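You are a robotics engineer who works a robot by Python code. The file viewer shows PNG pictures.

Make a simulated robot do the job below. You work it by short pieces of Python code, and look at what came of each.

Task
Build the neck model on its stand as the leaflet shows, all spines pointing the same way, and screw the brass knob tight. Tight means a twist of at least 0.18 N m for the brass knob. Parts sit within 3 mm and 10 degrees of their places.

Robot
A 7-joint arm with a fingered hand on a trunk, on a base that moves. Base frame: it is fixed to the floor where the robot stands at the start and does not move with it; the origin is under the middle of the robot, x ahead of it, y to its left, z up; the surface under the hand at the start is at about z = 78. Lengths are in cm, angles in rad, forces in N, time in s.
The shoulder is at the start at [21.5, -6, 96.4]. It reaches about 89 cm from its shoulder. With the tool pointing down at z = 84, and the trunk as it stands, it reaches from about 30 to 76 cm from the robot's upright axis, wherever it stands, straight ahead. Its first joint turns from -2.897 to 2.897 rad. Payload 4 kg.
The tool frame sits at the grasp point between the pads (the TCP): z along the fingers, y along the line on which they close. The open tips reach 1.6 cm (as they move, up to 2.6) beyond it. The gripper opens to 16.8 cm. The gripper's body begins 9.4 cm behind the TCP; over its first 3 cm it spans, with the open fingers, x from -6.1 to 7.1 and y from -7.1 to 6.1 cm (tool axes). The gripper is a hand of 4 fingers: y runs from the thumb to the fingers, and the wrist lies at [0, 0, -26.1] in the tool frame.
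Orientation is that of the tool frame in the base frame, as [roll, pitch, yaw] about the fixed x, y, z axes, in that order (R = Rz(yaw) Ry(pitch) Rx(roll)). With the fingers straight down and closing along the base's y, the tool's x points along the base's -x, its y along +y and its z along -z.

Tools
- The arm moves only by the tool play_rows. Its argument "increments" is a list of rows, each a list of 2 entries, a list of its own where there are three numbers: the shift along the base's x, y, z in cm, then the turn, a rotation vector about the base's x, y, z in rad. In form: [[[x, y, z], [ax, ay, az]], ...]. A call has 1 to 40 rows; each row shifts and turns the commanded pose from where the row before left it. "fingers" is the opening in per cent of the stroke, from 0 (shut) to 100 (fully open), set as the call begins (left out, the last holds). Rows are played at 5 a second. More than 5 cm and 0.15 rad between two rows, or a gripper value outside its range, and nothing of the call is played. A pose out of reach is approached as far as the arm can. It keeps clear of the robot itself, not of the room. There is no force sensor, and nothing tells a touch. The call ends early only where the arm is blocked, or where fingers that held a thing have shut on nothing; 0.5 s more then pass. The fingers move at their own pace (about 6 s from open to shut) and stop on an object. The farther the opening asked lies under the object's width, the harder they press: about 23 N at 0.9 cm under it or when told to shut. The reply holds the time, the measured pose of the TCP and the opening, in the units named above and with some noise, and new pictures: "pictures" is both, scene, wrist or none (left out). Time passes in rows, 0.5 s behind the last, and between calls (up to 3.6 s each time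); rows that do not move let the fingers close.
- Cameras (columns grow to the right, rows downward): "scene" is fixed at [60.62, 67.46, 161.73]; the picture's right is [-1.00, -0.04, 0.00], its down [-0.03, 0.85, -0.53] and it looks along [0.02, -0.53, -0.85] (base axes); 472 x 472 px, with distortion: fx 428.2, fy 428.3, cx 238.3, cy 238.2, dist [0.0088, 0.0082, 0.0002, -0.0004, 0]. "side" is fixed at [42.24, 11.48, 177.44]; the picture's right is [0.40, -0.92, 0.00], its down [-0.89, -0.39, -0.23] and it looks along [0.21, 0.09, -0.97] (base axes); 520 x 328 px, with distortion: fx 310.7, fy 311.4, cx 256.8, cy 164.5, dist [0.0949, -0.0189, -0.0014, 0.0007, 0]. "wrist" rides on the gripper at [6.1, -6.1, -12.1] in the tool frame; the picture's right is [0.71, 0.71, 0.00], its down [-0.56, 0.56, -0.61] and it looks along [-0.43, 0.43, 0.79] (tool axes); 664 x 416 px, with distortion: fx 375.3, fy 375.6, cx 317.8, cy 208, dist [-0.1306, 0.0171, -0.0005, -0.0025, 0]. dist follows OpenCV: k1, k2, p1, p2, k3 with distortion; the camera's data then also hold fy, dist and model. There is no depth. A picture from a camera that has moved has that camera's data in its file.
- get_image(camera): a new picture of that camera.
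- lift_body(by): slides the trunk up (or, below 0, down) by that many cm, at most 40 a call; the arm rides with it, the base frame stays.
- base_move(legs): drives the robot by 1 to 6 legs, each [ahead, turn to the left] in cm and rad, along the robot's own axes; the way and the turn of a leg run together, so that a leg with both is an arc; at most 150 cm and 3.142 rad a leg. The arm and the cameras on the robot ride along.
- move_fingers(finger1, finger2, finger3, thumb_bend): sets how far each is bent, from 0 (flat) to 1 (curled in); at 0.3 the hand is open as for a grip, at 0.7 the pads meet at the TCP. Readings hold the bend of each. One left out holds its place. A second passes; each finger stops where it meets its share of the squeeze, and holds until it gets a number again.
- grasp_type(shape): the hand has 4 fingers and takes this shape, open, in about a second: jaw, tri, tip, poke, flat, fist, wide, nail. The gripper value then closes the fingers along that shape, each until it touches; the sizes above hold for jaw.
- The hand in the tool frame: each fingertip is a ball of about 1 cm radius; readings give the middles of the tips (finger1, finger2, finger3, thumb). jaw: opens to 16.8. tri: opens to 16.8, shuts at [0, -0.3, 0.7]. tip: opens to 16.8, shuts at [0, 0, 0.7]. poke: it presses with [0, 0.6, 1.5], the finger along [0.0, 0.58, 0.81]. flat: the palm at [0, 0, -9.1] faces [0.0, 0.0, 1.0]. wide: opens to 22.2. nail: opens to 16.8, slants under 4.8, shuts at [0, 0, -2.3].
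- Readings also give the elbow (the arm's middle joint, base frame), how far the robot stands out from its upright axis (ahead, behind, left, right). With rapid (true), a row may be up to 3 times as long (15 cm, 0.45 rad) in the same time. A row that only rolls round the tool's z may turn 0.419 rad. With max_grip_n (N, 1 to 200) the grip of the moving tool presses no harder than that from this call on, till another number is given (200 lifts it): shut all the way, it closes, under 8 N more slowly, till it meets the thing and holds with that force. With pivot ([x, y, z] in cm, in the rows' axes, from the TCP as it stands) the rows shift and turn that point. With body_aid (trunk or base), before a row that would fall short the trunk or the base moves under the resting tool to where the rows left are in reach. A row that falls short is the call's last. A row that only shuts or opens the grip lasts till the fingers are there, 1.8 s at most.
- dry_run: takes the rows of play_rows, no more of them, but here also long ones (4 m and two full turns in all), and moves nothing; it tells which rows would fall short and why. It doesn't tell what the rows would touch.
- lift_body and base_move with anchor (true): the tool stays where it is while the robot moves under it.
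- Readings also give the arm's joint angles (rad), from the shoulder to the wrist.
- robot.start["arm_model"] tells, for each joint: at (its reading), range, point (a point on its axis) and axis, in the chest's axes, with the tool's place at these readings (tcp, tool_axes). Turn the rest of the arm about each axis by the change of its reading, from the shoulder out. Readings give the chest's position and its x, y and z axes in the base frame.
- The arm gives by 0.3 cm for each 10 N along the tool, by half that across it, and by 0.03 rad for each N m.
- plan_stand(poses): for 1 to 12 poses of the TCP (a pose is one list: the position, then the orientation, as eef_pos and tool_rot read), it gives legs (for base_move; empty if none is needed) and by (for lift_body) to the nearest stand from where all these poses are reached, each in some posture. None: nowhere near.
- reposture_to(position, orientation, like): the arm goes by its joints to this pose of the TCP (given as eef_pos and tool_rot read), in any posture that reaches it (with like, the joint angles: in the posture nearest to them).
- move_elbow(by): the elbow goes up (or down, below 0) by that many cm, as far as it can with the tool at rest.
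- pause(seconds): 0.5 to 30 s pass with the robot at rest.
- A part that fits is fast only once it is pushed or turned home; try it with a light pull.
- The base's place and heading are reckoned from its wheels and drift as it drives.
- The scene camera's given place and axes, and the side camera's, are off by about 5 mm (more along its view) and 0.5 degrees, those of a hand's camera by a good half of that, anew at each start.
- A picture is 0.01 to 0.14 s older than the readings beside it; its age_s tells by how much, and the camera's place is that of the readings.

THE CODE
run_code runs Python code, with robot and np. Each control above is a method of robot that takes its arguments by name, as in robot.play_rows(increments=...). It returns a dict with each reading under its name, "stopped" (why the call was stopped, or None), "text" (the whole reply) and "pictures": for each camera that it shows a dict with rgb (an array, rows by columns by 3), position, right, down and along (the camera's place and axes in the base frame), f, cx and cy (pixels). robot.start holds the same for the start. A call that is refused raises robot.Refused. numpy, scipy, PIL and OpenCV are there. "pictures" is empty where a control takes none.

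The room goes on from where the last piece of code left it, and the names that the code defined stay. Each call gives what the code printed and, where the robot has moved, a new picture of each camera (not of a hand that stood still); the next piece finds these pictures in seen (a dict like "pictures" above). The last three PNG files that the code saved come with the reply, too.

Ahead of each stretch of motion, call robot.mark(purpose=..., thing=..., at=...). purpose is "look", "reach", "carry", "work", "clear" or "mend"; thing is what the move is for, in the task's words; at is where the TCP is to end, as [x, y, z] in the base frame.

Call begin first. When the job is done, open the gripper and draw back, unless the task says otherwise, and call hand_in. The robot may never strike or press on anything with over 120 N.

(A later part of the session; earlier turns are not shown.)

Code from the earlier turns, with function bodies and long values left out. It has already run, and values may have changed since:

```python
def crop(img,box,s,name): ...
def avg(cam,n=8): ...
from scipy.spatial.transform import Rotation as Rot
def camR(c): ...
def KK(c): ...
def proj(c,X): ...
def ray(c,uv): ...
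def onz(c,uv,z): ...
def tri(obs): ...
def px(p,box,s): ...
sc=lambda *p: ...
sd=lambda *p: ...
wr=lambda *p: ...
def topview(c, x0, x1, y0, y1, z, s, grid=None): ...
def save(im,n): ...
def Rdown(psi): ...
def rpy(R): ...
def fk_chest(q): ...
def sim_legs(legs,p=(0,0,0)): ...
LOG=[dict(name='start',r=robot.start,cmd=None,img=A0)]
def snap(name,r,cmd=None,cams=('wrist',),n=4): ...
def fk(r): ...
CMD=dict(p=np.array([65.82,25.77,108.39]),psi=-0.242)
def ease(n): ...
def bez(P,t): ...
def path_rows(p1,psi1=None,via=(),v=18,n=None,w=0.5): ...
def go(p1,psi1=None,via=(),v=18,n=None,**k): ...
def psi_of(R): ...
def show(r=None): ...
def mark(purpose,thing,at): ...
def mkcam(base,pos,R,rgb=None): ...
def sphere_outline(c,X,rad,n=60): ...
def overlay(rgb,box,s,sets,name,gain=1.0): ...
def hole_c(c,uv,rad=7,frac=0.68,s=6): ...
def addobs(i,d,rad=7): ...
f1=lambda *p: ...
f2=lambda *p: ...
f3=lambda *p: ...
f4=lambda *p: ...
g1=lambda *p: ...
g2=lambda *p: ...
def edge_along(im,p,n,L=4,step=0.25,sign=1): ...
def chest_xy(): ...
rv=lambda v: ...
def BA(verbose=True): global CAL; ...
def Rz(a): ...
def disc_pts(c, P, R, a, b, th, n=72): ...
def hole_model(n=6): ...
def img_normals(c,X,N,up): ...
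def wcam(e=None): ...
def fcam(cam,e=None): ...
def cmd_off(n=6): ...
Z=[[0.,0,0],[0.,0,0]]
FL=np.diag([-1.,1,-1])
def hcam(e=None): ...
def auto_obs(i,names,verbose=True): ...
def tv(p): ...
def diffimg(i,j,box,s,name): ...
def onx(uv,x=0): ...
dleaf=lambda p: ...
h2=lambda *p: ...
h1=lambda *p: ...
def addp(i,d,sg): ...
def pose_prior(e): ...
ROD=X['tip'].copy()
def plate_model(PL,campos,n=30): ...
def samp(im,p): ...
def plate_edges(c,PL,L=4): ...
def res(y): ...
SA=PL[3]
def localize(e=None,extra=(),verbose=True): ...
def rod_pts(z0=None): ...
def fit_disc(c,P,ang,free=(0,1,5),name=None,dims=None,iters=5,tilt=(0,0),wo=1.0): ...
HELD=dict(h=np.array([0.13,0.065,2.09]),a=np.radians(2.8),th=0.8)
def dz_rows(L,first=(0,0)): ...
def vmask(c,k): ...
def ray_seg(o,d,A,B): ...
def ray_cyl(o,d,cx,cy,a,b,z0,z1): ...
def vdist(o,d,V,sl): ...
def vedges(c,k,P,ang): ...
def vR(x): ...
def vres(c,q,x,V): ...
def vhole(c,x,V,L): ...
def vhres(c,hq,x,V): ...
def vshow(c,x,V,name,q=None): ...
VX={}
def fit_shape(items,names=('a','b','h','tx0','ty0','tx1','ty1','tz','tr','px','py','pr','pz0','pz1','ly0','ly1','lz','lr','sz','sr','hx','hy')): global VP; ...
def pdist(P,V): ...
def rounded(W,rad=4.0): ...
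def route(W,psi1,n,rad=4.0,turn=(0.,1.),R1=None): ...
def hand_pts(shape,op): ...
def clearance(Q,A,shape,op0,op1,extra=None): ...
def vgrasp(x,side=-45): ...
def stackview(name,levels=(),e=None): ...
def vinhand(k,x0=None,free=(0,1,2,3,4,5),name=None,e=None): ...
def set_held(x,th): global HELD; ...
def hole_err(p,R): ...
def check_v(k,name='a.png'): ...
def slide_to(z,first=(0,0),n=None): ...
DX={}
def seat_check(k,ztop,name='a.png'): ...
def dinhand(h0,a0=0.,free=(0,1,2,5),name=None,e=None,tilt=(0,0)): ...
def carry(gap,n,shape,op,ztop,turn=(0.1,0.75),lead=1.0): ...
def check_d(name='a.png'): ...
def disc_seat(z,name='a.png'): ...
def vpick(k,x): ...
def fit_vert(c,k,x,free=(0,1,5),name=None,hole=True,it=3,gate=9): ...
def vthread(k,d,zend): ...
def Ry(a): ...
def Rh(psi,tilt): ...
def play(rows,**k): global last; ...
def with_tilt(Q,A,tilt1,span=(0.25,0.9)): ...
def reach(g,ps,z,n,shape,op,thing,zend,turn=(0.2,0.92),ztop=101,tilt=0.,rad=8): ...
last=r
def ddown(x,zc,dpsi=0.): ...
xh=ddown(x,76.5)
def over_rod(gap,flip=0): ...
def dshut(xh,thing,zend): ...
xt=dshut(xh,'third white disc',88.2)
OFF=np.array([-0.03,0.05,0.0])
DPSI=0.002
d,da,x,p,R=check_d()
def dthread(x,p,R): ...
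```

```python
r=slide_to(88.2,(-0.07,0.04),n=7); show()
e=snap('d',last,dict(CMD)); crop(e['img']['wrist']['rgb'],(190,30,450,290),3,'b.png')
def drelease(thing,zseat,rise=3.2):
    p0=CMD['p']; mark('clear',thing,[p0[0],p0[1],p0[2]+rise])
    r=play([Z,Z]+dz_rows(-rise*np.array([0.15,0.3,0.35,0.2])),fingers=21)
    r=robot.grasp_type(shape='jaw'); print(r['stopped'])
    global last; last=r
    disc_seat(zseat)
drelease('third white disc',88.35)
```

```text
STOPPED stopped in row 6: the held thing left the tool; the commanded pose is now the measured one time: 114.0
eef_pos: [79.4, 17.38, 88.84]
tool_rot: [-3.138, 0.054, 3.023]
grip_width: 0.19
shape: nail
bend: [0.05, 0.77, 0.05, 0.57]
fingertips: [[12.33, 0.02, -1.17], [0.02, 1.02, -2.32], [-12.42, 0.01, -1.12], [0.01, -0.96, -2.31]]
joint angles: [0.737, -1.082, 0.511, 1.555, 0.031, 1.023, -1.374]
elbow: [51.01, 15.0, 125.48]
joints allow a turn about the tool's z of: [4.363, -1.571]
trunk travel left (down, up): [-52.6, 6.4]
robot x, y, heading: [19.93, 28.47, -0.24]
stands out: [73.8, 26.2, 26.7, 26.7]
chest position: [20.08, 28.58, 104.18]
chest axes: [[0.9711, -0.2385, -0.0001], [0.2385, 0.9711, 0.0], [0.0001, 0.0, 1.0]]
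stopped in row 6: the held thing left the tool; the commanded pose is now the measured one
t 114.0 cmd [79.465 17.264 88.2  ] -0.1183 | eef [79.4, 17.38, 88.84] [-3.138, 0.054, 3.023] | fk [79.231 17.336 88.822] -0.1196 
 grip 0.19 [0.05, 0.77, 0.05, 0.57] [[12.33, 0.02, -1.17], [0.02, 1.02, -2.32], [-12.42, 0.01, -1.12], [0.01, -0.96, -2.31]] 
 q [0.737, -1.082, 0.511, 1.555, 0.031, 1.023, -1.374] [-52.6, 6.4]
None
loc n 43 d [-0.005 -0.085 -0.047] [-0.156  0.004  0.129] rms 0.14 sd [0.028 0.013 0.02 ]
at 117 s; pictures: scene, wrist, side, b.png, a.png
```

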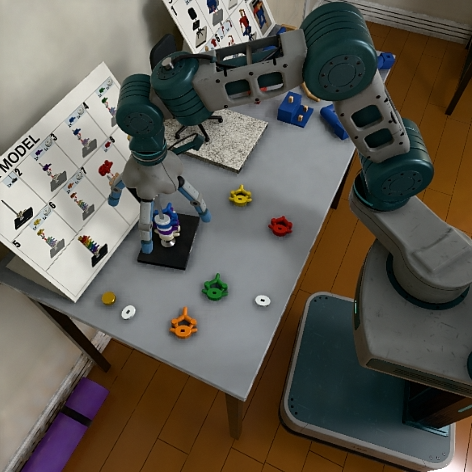

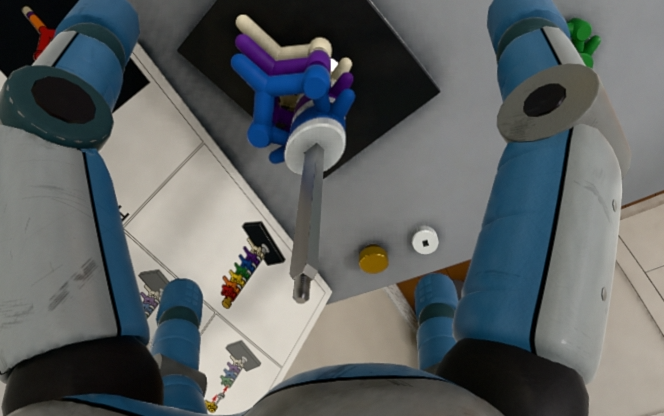

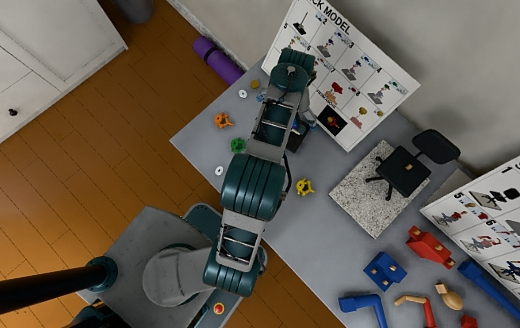

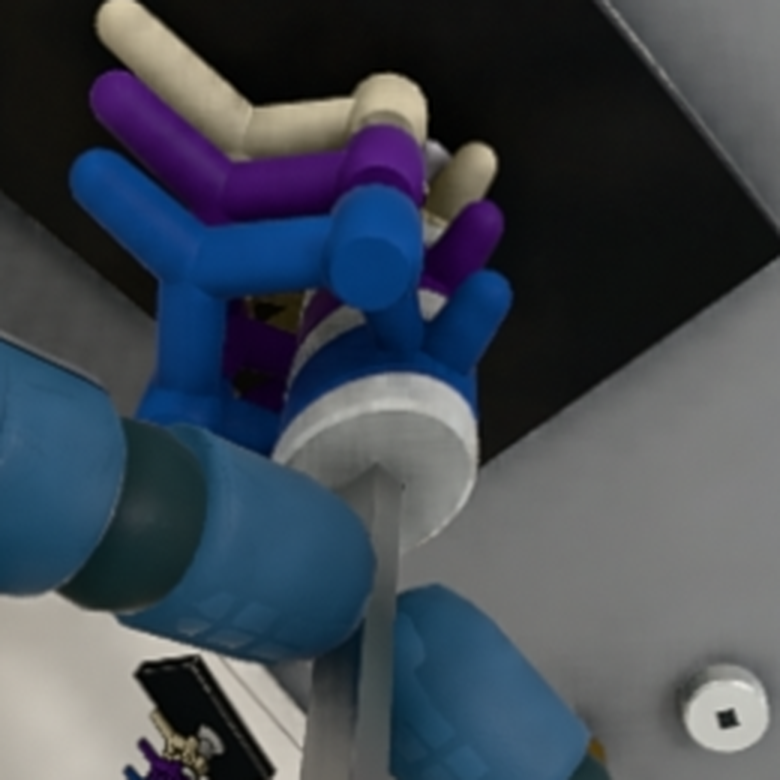

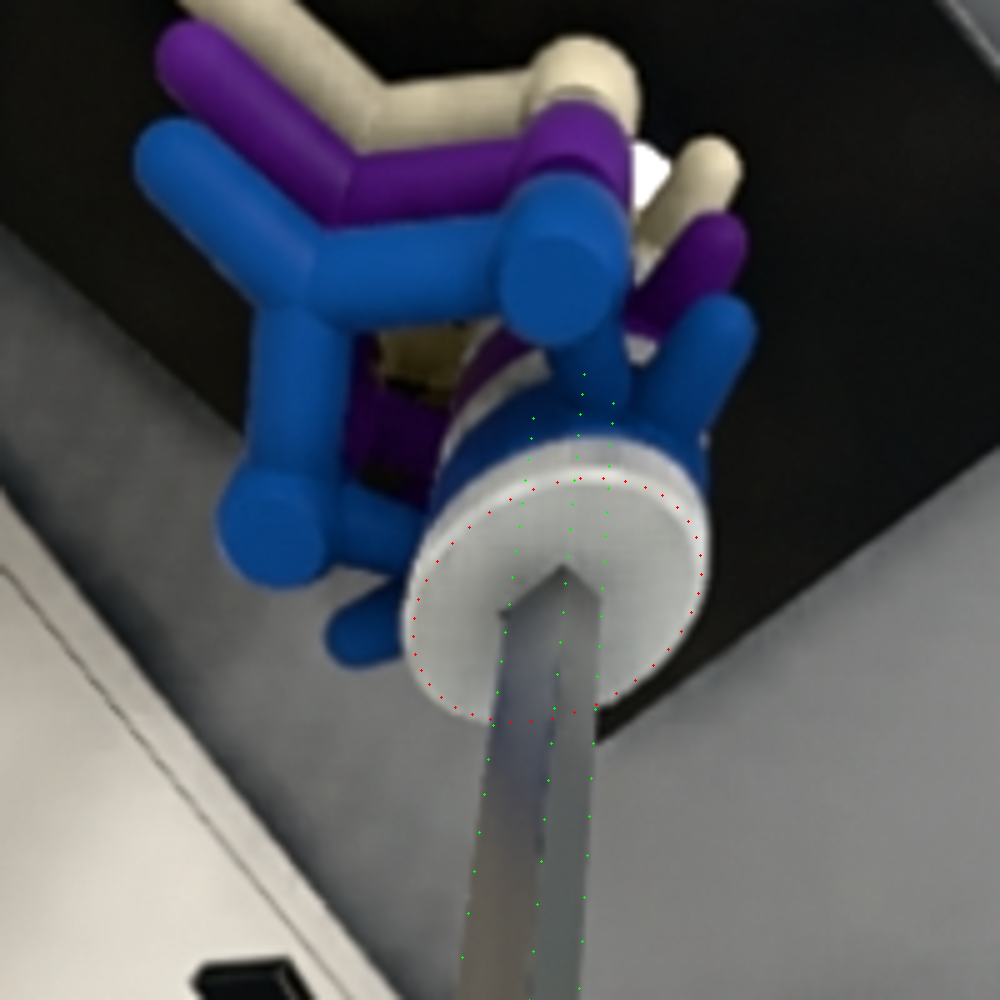

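```python
import re,json
def resync():
    t=robot.dry_run(increments=[Z])['text']; F=np.array(json.loads(t[t.index('[['):t.index(']]')+2])); R=Rot.from_euler('xyz',last['tool_rot']).as_matrix()
    p=(F-np.array(last['fingertips'])@R.T).mean(0); print('resync',CMD['p'],'->',p); CMD['p']=p
    CMD['psi']+=(psi_of(R)-CMD['psi']+np.pi)%(2*np.pi)-np.pi; CMD['tilt']=float(-np.arcsin((R@FL)[2,0])); print(CMD,'roll',(R@FL)[2,1])
resync()
g,ps=vgrasp(VX['green']); print(g,np.degrees(ps))
e=reach(g,ps,83.0,19,'jaw',35,'green vertebra',79.85,rad=5)
c=wcam(); x,er,n=fit_vert(c,'green',VX['green'],(0,1,5),'a.png'); print(x,np.degrees(x[5]),er,n,pose_prior(e)[0])
```

```text
resync [79.465 17.264 91.4  ] -> [79.364 17.339 92.006]
{'p': array([79.364, 17.339, 92.006]), 'psi': np.float64(-0.11878656344363259), 'tilt': -0.054000000000000006} roll -0.0035874090563693586
[67.671 28.432 79.46 ] -50.155336878929525
clear [3.21 5.88]
t 121.5 cmd [67.671 28.432 83.   ] -0.8754 | eef [67.7, 28.43, 83.0] [-3.133, 0.0, 2.27] | fk [67.52  28.491 82.99 ] -0.872 
 grip 5.97 [0.56, 0.56, 0.56, 0.55] [[3.95, 0.03, 0.7], [-0.03, 3.99, 0.66], [-3.79, -0.03, 0.62], [0.0, -3.93, 0.7]] 
 q [0.696, -1.374, 0.374, 2.005, 0.005, 0.773, -0.265] [-52.6, 6.4]
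[67.772 29.796 79.46   0.     0.    -0.083  4.644] -4.741075880301122 0.22669896430391256 282 [67.615 28.481 82.992]
at 122 s; pictures: scene, wrist, side, a.png
```

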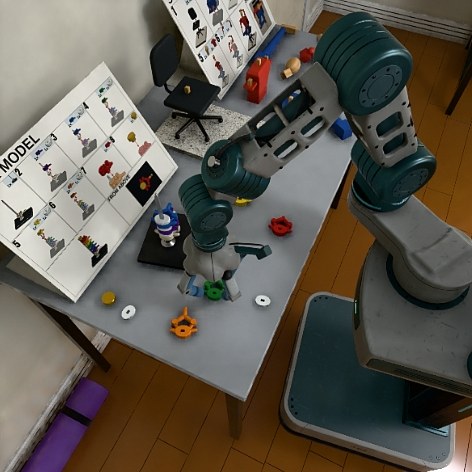

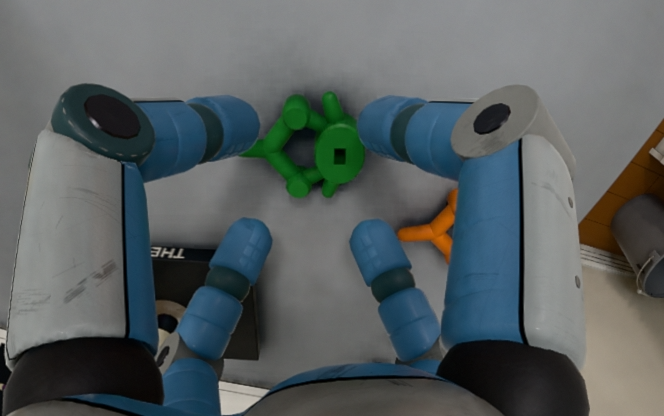

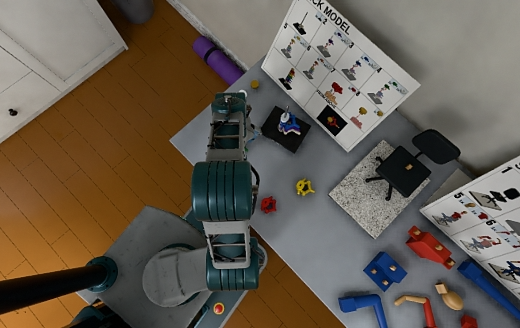

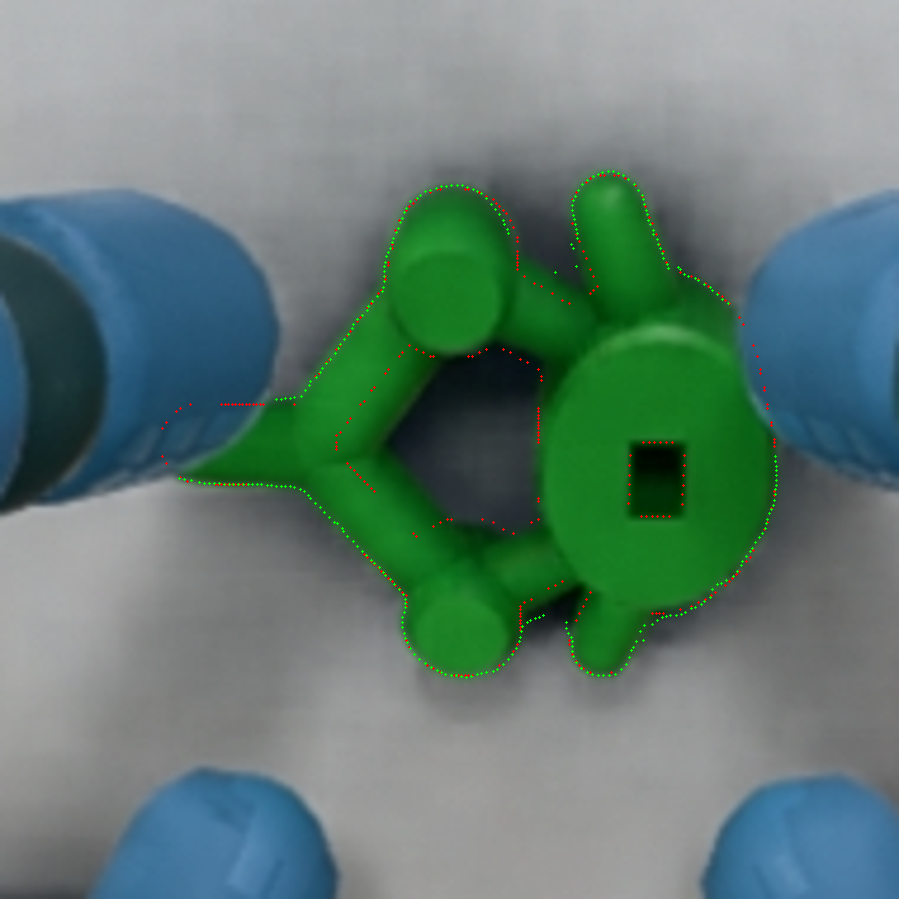

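```python
vpick('green',x)
assert np.linalg.norm(HELD['h']-[-0.93,0.9,-0.36])<0.2 and 3.9<last['grip_width']<4.5
OFF=np.array([-0.04,0.03,0.0]); DPSI=0.002
mark('carry','green vertebra',[79.0,16.1,90.2])
carry(0.7,15,'jaw',4.2,102)
d,da,x,x1=check_v('green','b.png')
```

```text
[67.821 29.752 79.46   0.     0.    -0.082  4.665] -4.720758144506005 0.2798955288679857 301 [67.682 28.444 79.807]
t 124.5 cmd [67.722 28.471 79.868] -0.8717 | eef [67.69, 28.37, 79.87] [-3.133, 0.002, 2.27] | fk [67.571 28.51  79.851] -0.8723 
 grip 4.16 [0.6, 0.6, 0.61, 0.6] [[3.05, -0.01, 0.6], [-0.01, 2.97, 0.7], [-2.79, 0.02, 0.61], [0.06, -2.9, 0.59]] 
 q [0.691, -1.367, 0.452, 2.023, 0.003, 0.675, -0.265] [-52.6, 6.4]
in hand [-0.908  1.006 -0.353] [ 0.     0.    45.509] 0.46 153
in hand [-0.95   0.971 -0.275] [-0.341 -0.579 45.2  ] 0.28 153
clear [ 1.34 14.83]
t 128.0 cmd [79.014 16.015 99.327] -0.9356 | eef [78.84, 16.12, 99.24] [-3.134, 0.003, 2.204] | fk [78.8   16.243 99.306] -0.9368 
 grip 4.04 [0.6, 0.6, 0.61, 0.6] [[3.05, -0.01, 0.6], [0.03, 3.0, 0.71], [-2.75, 0.04, 0.67], [0.06, -2.9, 0.59]] 
 q [0.63, -0.925, 0.4, 1.349, 0.042, 1.396, -0.621] [-52.6, 6.4]
loc n 52 d [-0.001 -0.009 -0.065] [-0.026 -0.006 -0.008] rms 0.23 sd [0.059 0.018 0.026]
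in hand [-0.972  0.916 -0.253] [-0.434  0.23  45.563] 0.32 212
in hand [-0.945  0.947 -0.314] [ 0.     0.    45.583] 0.36 212
tcp [78.838 16.155 99.181] err [-0.137  0.095  0.543] -0.204833542245479 off [-0.176  0.141 -0.146]
at 128 s; pictures: scene, wrist, side, a.png, b.png
```

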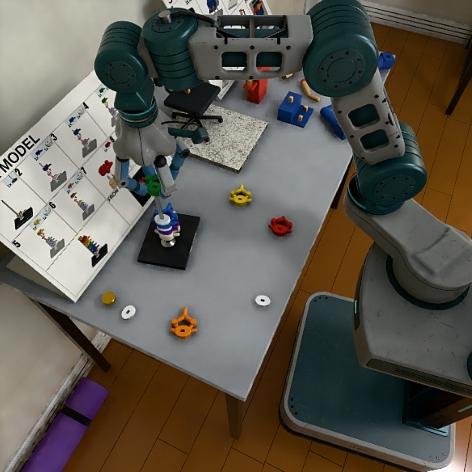

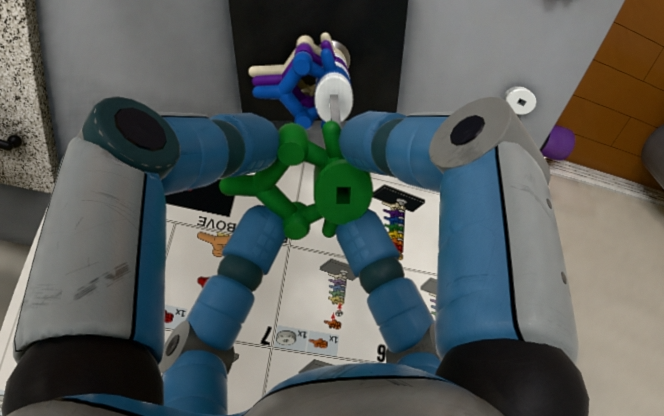

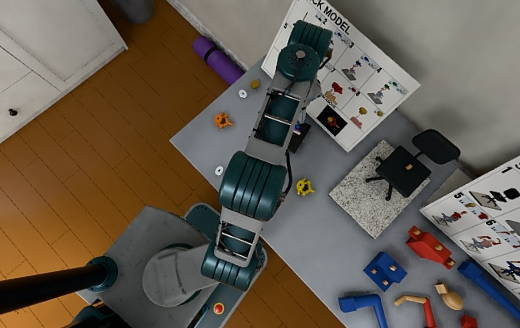

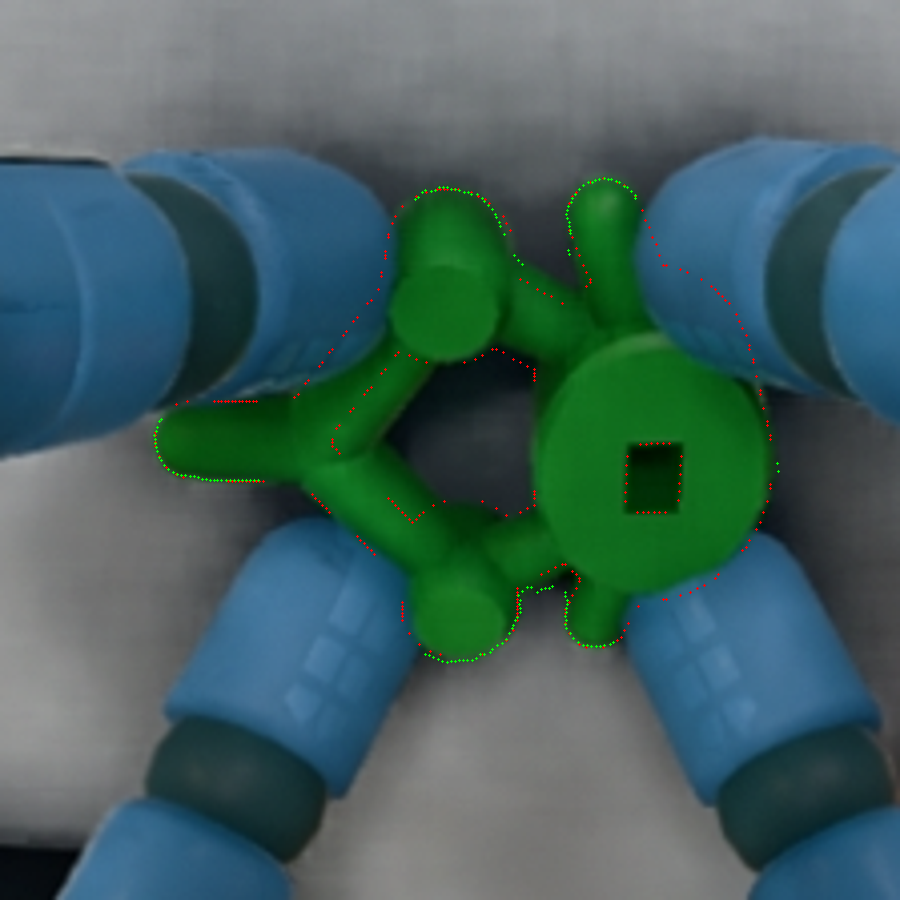

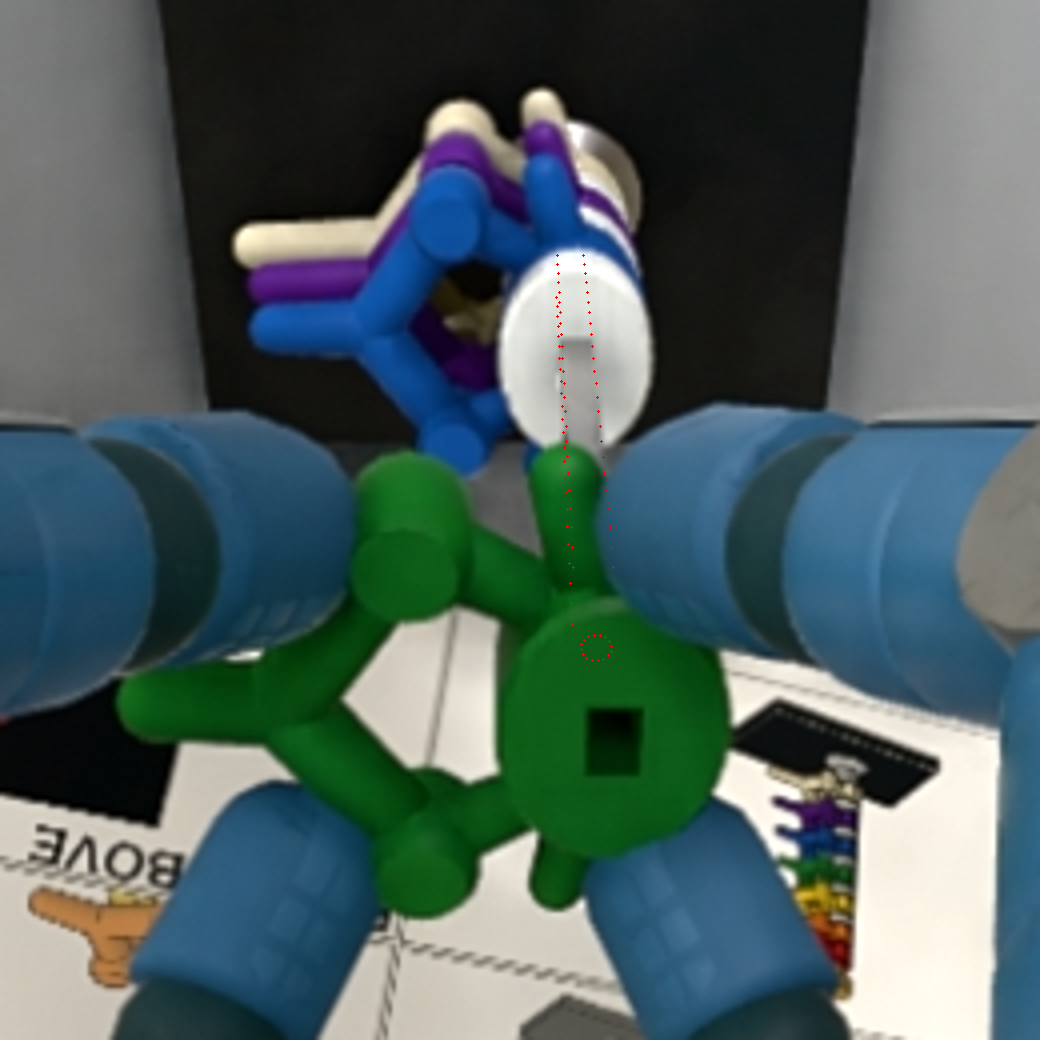

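```python
set_held((x+x1)/2,1.5); c,p,R=localize(); d,da=hole_err(p,R); print(d)
def vthread(k,d,zseat):
    L=np.array([0.15,0.3,0.45,0.5,0.5,0.45]); r=play(dz_rows(L*(d[2]+1.75)/L.sum(),(-d[0]*0.85,-d[1]*0.7)))
    d,da,x,x1=check_v(k,'b.png')
    assert d[2]<-1.5 and np.linalg.norm(x1[:2]-HELD['h'][:2])<0.12 and not r['stopped']
    r=slide_to(CMD['p'][2]-(ROD[2]+d[2]-zseat),(-d[0]*0.6,-d[1]*0.6+0.02)); show()
    return check_v(k,'b.png')
d,da,x,x1=vthread('green',d,88.4)
```

```text
loc n 52 d [-0.001 -0.009 -0.065] [-0.026 -0.006 -0.008] rms 0.23 sd [0.059 0.018 0.026]
[-0.208  0.093  0.573]
loc n 48 d [-0.002 -0.012 -0.041] [-0.036 -0.011 -0.053] rms 0.21 sd [0.059 0.017 0.023]
in hand [-0.959  0.926 -0.262] [ 0.046  0.328 45.5  ] 0.3 207
in hand [-0.954  0.935 -0.284] [ 0.     0.    45.403] 0.32 207
tcp [79.127 15.989 97.006] err [ 0.078 -0.07  -1.6  ] 0.17077672728113352 off [-0.064  0.039  0.002]
t 131.6 cmd [79.143 16.012 90.19 ] -0.9356 | eef [79.03, 16.12, 90.19] [-3.134, 0.005, 2.205] | fk [79.008 16.046 90.214] -0.939 
 grip 4.14 [0.61, 0.61, 0.61, 0.6] [[2.82, -0.03, 0.63], [0.03, 3.0, 0.57], [-2.94, 0.0, 0.58], [0.06, -2.9, 0.59]] 
 q [0.674, -0.97, 0.501, 1.517, 0.017, 1.127, -0.592] [-52.6, 6.4]
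loc n 36 d [-0.003 -0.018 -0.028] [-0.033 -0.009  0.167] rms 0.19 sd [0.059 0.013 0.016]
in hand [-0.921  0.914 -0.279] [ 0.558  0.241 45.931] 0.34 179
in hand [-0.928  0.923 -0.284] [ 0.     0.    45.643] 0.35 179
tcp [79.063 16.068 90.151] err [ 0.019  0.005 -8.456] -0.012488858763417598 off [-0.081  0.056 -0.039]
at 132 s; pictures: scene, wrist, side, b.png
```

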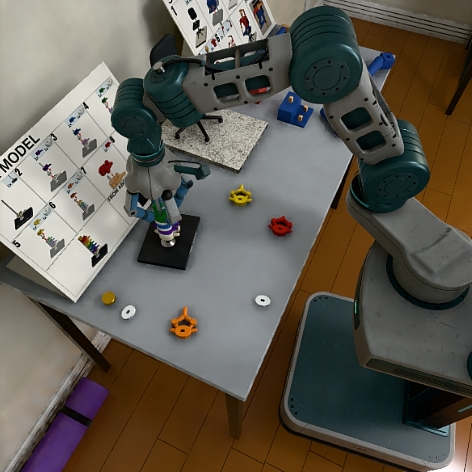

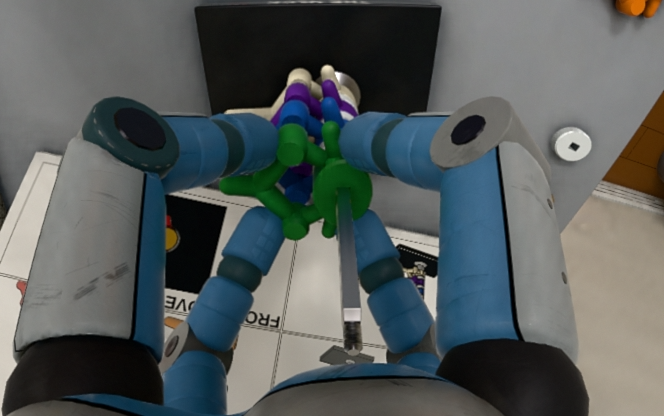

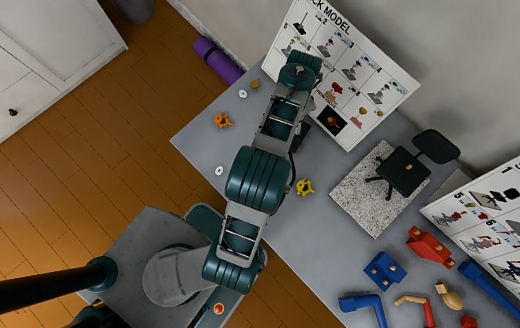

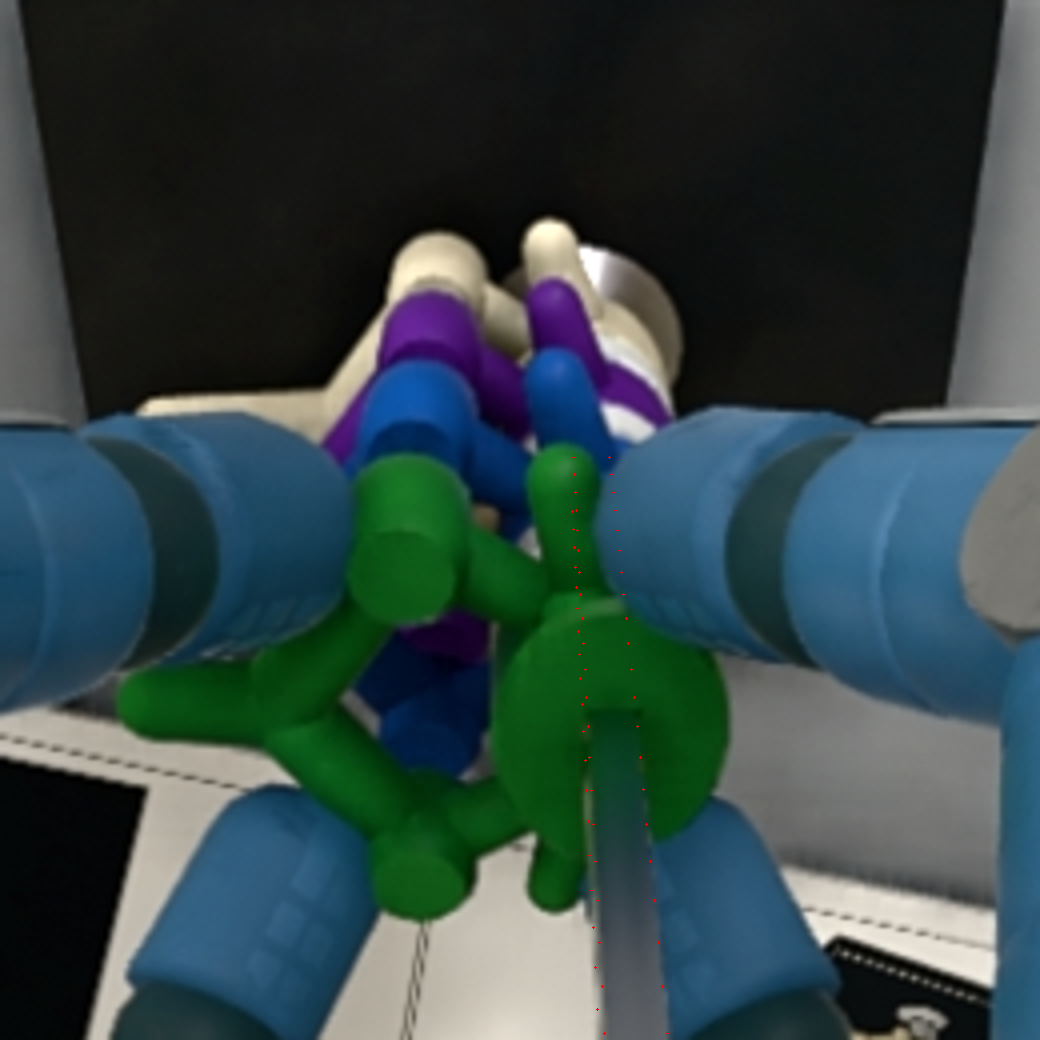

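```python
p0=CMD['p']; mark('clear','green vertebra',[p0[0],p0[1],100])
r=robot.grasp_type(shape='nail'); last=r; print(r['stopped'])
xs=seat_check('green',89.87,'c.png')
cs=fcam('scene'); q,_=avg('side',3); cd=dict(CAL['C']['side']); cd['rgb']=q['rgb']
print(tri([(cs,np.array([359,364.])),(cd,np.array([146,206.]))]))
im=topview(cd,15,75,0,60,86,14,5); save(im,'a.png')
crop(cs['rgb'],(240,160,472,440),4,'b.png')
```

```text
None
loc n 67 d [-0.022 -0.016 -0.057] [-0.036  0.055  0.306] rms 0.23 sd [0.02  0.01  0.014]
seat [79.216 17.326 89.764] 0.07513559235333686 0.367087934917147 286 tcp [79.059 16.085 90.176]
(array([39.069, 44.552, 83.064]), [array([4.244, 1.349]), array([ 2.043, -1.858])])
at 133 s; pictures: scene, wrist, side, c.png, a.png, b.png
```

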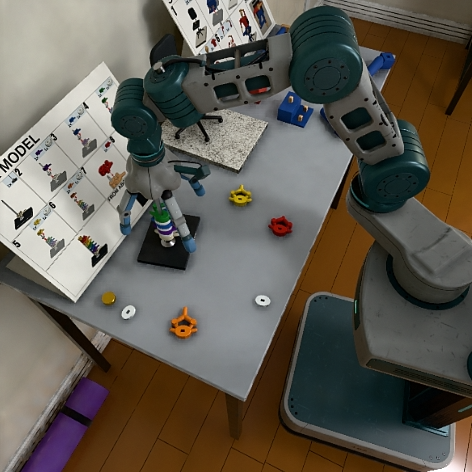

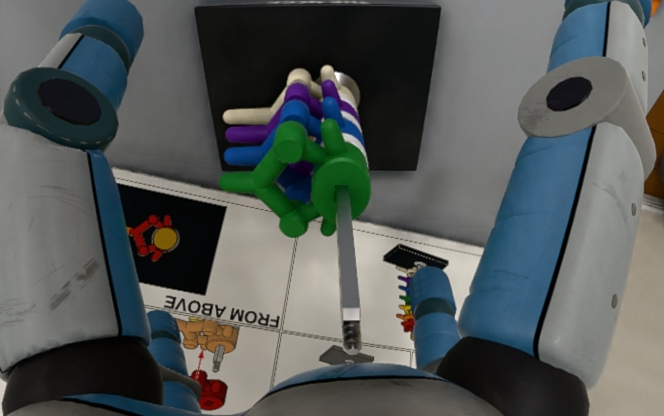

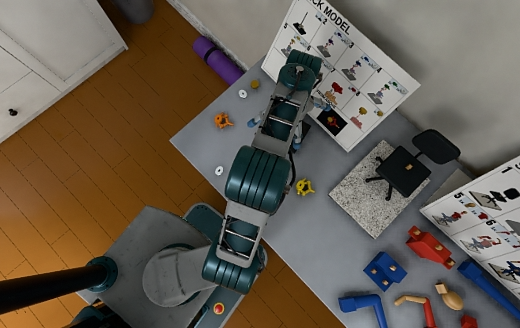

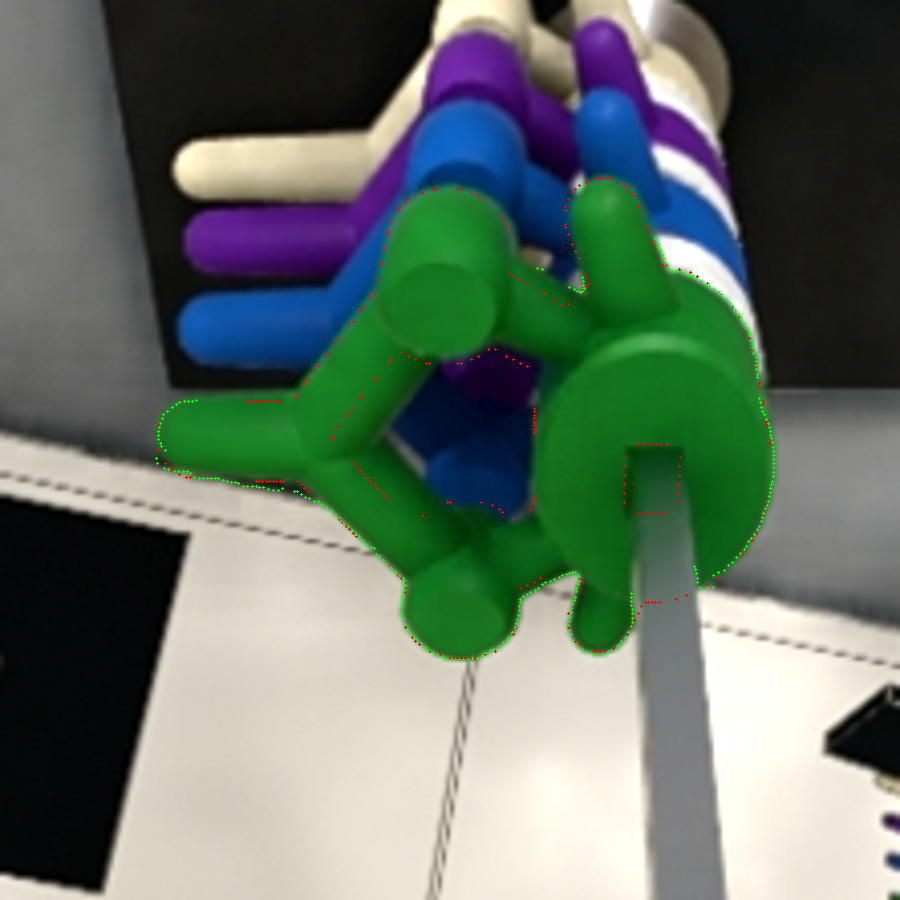

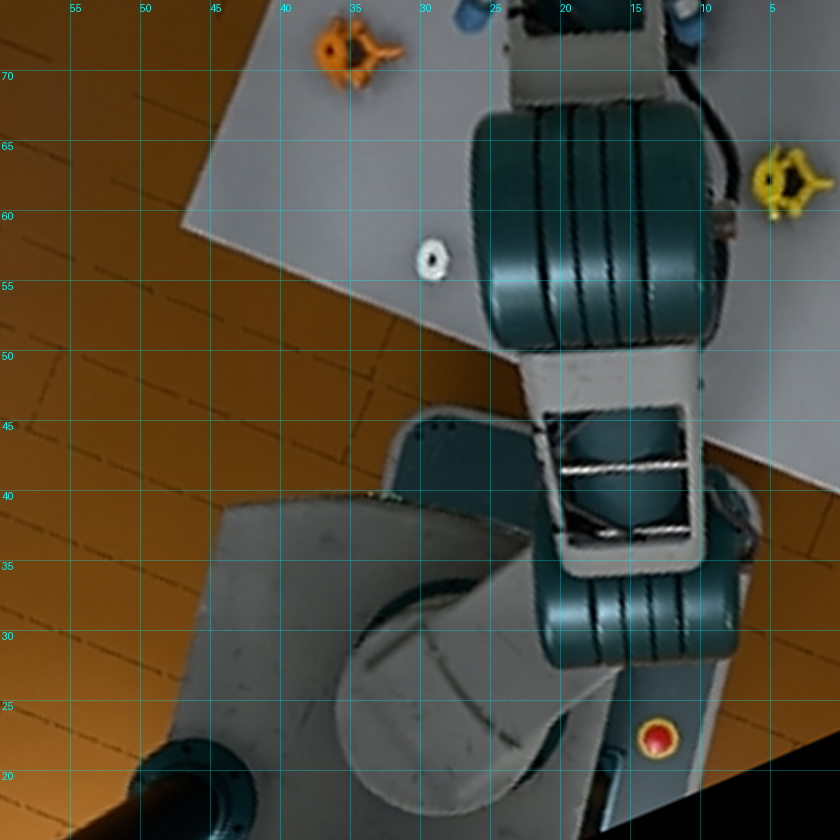

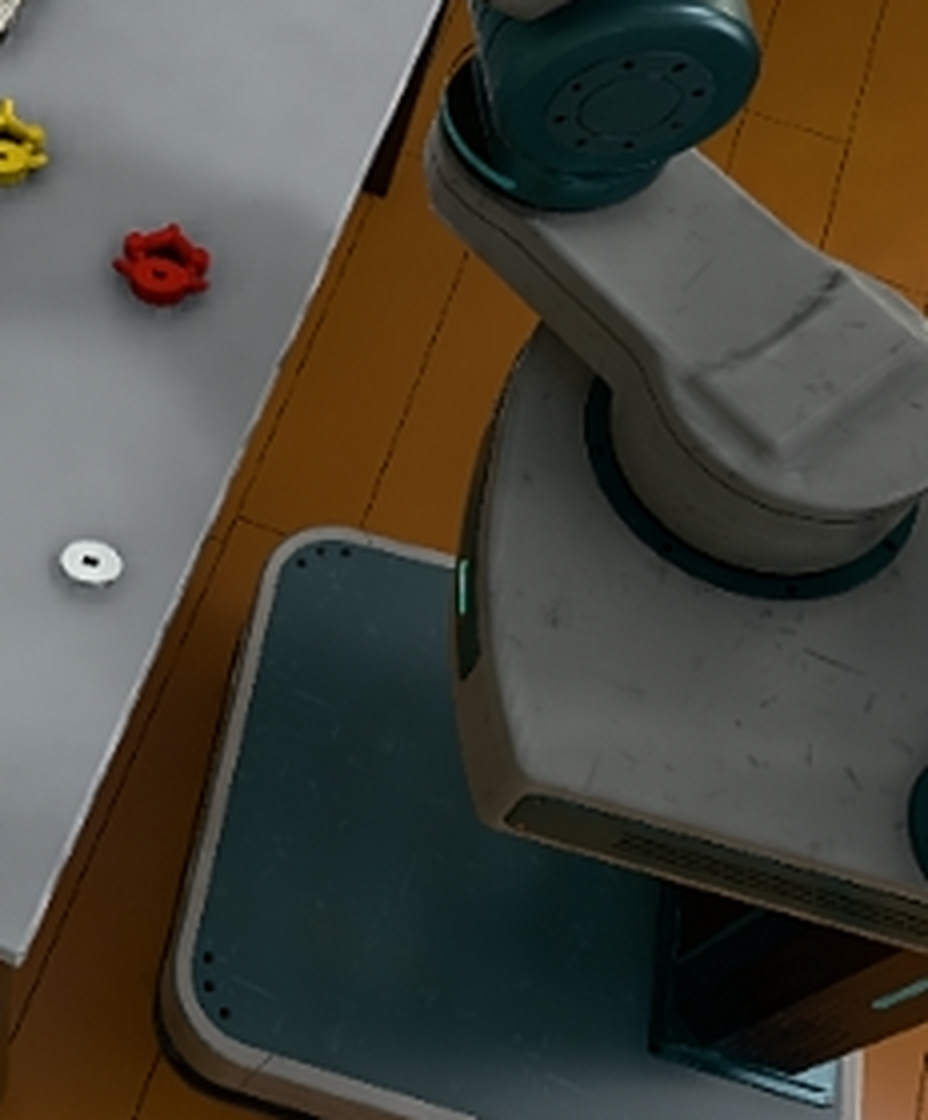

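```python
e=reach(DX['d3'][:3]+Rz(DX['d3'][5])@[0.12,0,0]+[0.08,-0.06,0],DX['d3'][5],80.8,23,'nail',21,'fourth white disc',76.7,tilt=np.radians(-4))
c=wcam(); x,er=fit_disc(c,DX['d3'][:3],DX['d3'][5],(0,1,5),'c.png'); print(x[:3],np.degrees(x[5]),er,pose_prior(e)[0])
assert er<0.3 and np.linalg.norm(x[:2]-DX['d3'][:2])<0.3
xh=ddown(x,76.55)
```

```text
clear [2.94 4.15]
t 137.5 cmd [57.773 30.507 80.8  ] -0.1926 | eef [57.88, 30.41, 80.94] [-3.136, 0.073, 2.947] | fk [57.685 30.537 80.893] -0.193 
 grip 3.52 [0.04, 0.69, 0.05, 0.45] [[12.41, -0.02, -1.3], [-0.02, 2.73, -2.31], [-12.32, 0.07, -1.28], [-0.02, -2.72, -2.28]] 
 q [0.714, -1.684, 0.194, 2.386, 0.072, 0.522, -0.686] [-52.6, 6.4]
[57.562 30.611 78.762] -10.190795948857067 0.13371034579107088 [57.803 30.481 80.877]
t 139.0 cmd [57.67  30.595 76.55 ] -0.1769 | eef [57.57, 30.62, 76.79] [-3.135, 0.073, 2.965] | fk [57.583 30.63  76.706] -0.1775 
 grip 3.55 [0.04, 0.69, 0.05, 0.45] [[12.41, -0.02, -1.3], [0.01, 2.71, -2.38], [-12.39, 0.06, -1.28], [0.07, -2.7, -2.42]] 
 q [0.773, -1.74, 0.368, 2.353, 0.066, 0.379, -0.693] [-52.6, 6.4]
[57.641 30.613 76.708]
disc in hand [0.03  0.037 2.093] [ 0.     4.    -1.268] hole [0.031 0.038] -0.1 0.18
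at 139 s; pictures: scene, wrist, side, c.png, a.png
```

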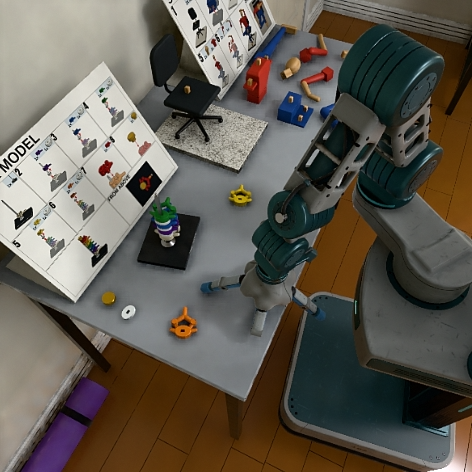

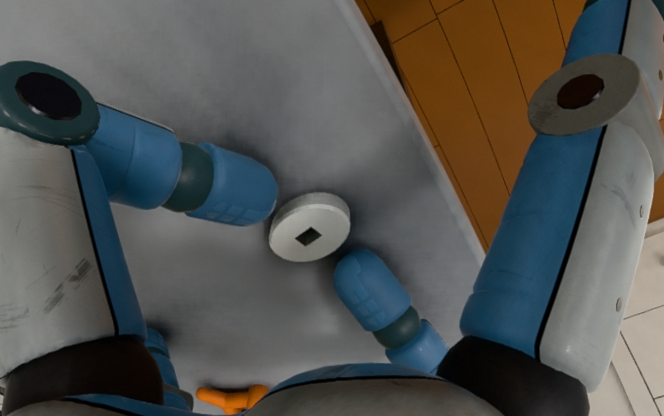

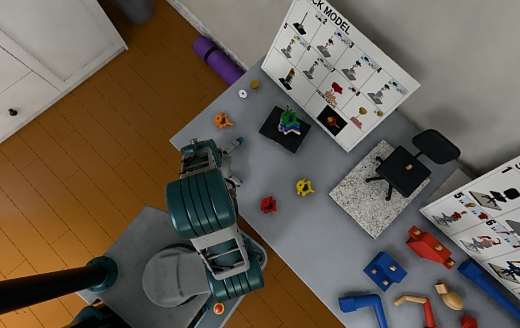

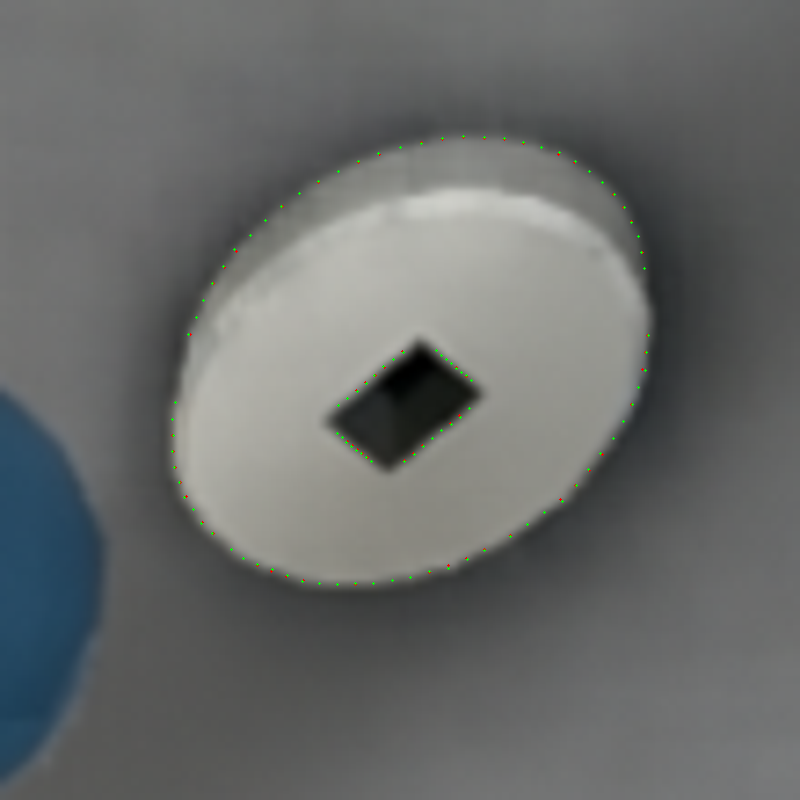

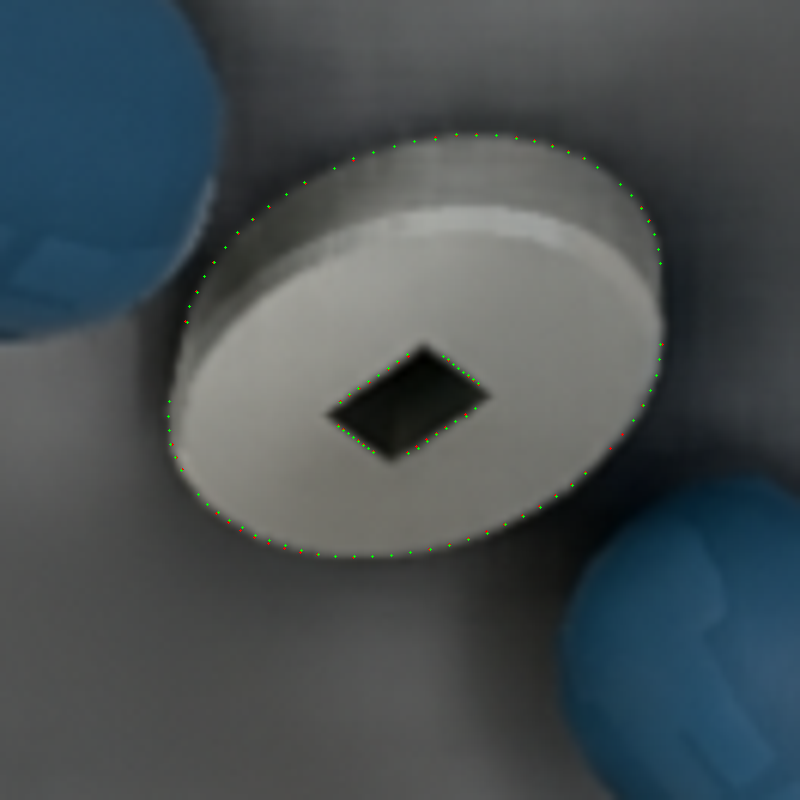

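```python
xt=dshut(xh,'fourth white disc',88.6)
assert xt[2]>1.8 and abs(xt[3])<0.06 and abs(xt[4]+CMD['tilt'])<0.06
set_held(xt,0.8); OFF=np.array([-0.15,0.08,-0.03]); DPSI=0.0
carry(0.7,16,'nail',2.0,100.5)
d,da,x,p,R=check_d()
```

```text
t 140.3 cmd [57.67  30.595 76.55 ] -0.1769 | eef [57.78, 30.62, 76.66] [-3.135, 0.084, 2.963] | fk [57.762 30.661 76.673] -0.1774 
 grip 2.15 [0.11, 0.73, 0.06, 0.51] [[11.71, 0.01, -0.74], [0.02, 1.92, -2.35], [-12.28, 0.01, -1.09], [-0.06, -1.95, -2.42]] 
 q [0.773, -1.747, 0.368, 2.356, 0.075, 0.368, -0.689] [-52.6, 6.4]
disc in hand [0.063 0.102 2.115] [ 0.     4.    -2.183] hole [0.068 0.103] -0.4 0.2
t 141.3 cmd [57.67  30.595 78.75 ] -0.1769 | eef [57.73, 30.64, 78.88] [-3.135, 0.073, 2.964] | fk [57.554 30.652 78.865] -0.1759 
 grip 2.03 [0.23, 0.73, 0.19, 0.51] [[10.23, 0.03, 0.31], [0.02, 1.92, -2.35], [-10.72, -0.08, -0.01], [-0.07, -1.77, -2.45]] 
 q [0.771, -1.74, 0.288, 2.356, 0.068, 0.456, -0.698] [-52.6, 6.4]
disc in hand [0.074 0.106 2.034] [ 0.     4.    -2.215] hole [0.079 0.114] -0.2 0.22
disc in hand [0.054 0.089 2.072] [-1.686  4.487 -1.194] hole [0.054 0.09 ] -0.1 0.17
clear [0.95 6.38]
STOPPED stopped in row 8: the held thing left the tool; the commanded pose is now the measured one time: 143.5
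eef_pos: [61.57, 28.03, 99.44]
tool_rot: [-3.138, 0.073, 2.995]
grip_width: 0.01
shape: nail
bend: [0.05, 0.77, 0.05, 0.6]
fingertips: [[12.4, -0.08, -1.15], [-0.01, 0.87, -2.27], [-12.42, -0.01, -1.22], [0.02, -0.77, -2.32]]
joint angles: [0.73, -1.566, -0.127, 2.004, 0.147, 1.211, -0.969]
elbow: [35.55, 13.63, 130.55]
joints allow a turn about the tool's z of: [4.014, -1.92]
trunk travel left (down, up): [-52.6, 6.4]
robot x, y, heading: [19.93, 28.47, -0.24]
stands out: [53.9, 26.2, 26.7, 26.7]
chest position: [20.07, 28.57, 104.17]
chest axes: [[0.9712, -0.2385, 0.0], [0.2385, 0.9712, 0.0], [0.0, 0.0, 1.0]]
stopped in row 8: the held thing left the tool; the commanded pose is now the measured one
t 143.5 cmd [79.456 17.214 96.272] -0.1212 | eef [61.57, 28.03, 99.44] [-3.138, 0.073, 2.995] | fk [61.357 28.161 99.461] -0.1457 
 grip 0.01 [0.05, 0.77, 0.05, 0.6] [[12.4, -0.08, -1.15], [-0.01, 0.87, -2.27], [-12.42, -0.01, -1.22], [0.02, -0.77, -2.32]] 
 q [0.73, -1.566, -0.127, 2.004, 0.147, 1.211, -0.969] [-52.6, 6.4]
loc n 36 d [ 0.001  0.009 -0.004] [0.04  0.037 0.185] rms 0.18 sd [0.059 0.024 0.036]
disc in hand [-0.825 -0.93   3.696] [-16.431   8.759 -47.173] hole [-4.794 -4.333] -52.0 0.09
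tcp [61.455 28.164 99.411] err [-17.851  10.878   3.869] -1.4109009815281925 off [-18.    10.95   3.14]
at 143 s; pictures: scene, wrist, side, b.png, a.png
```

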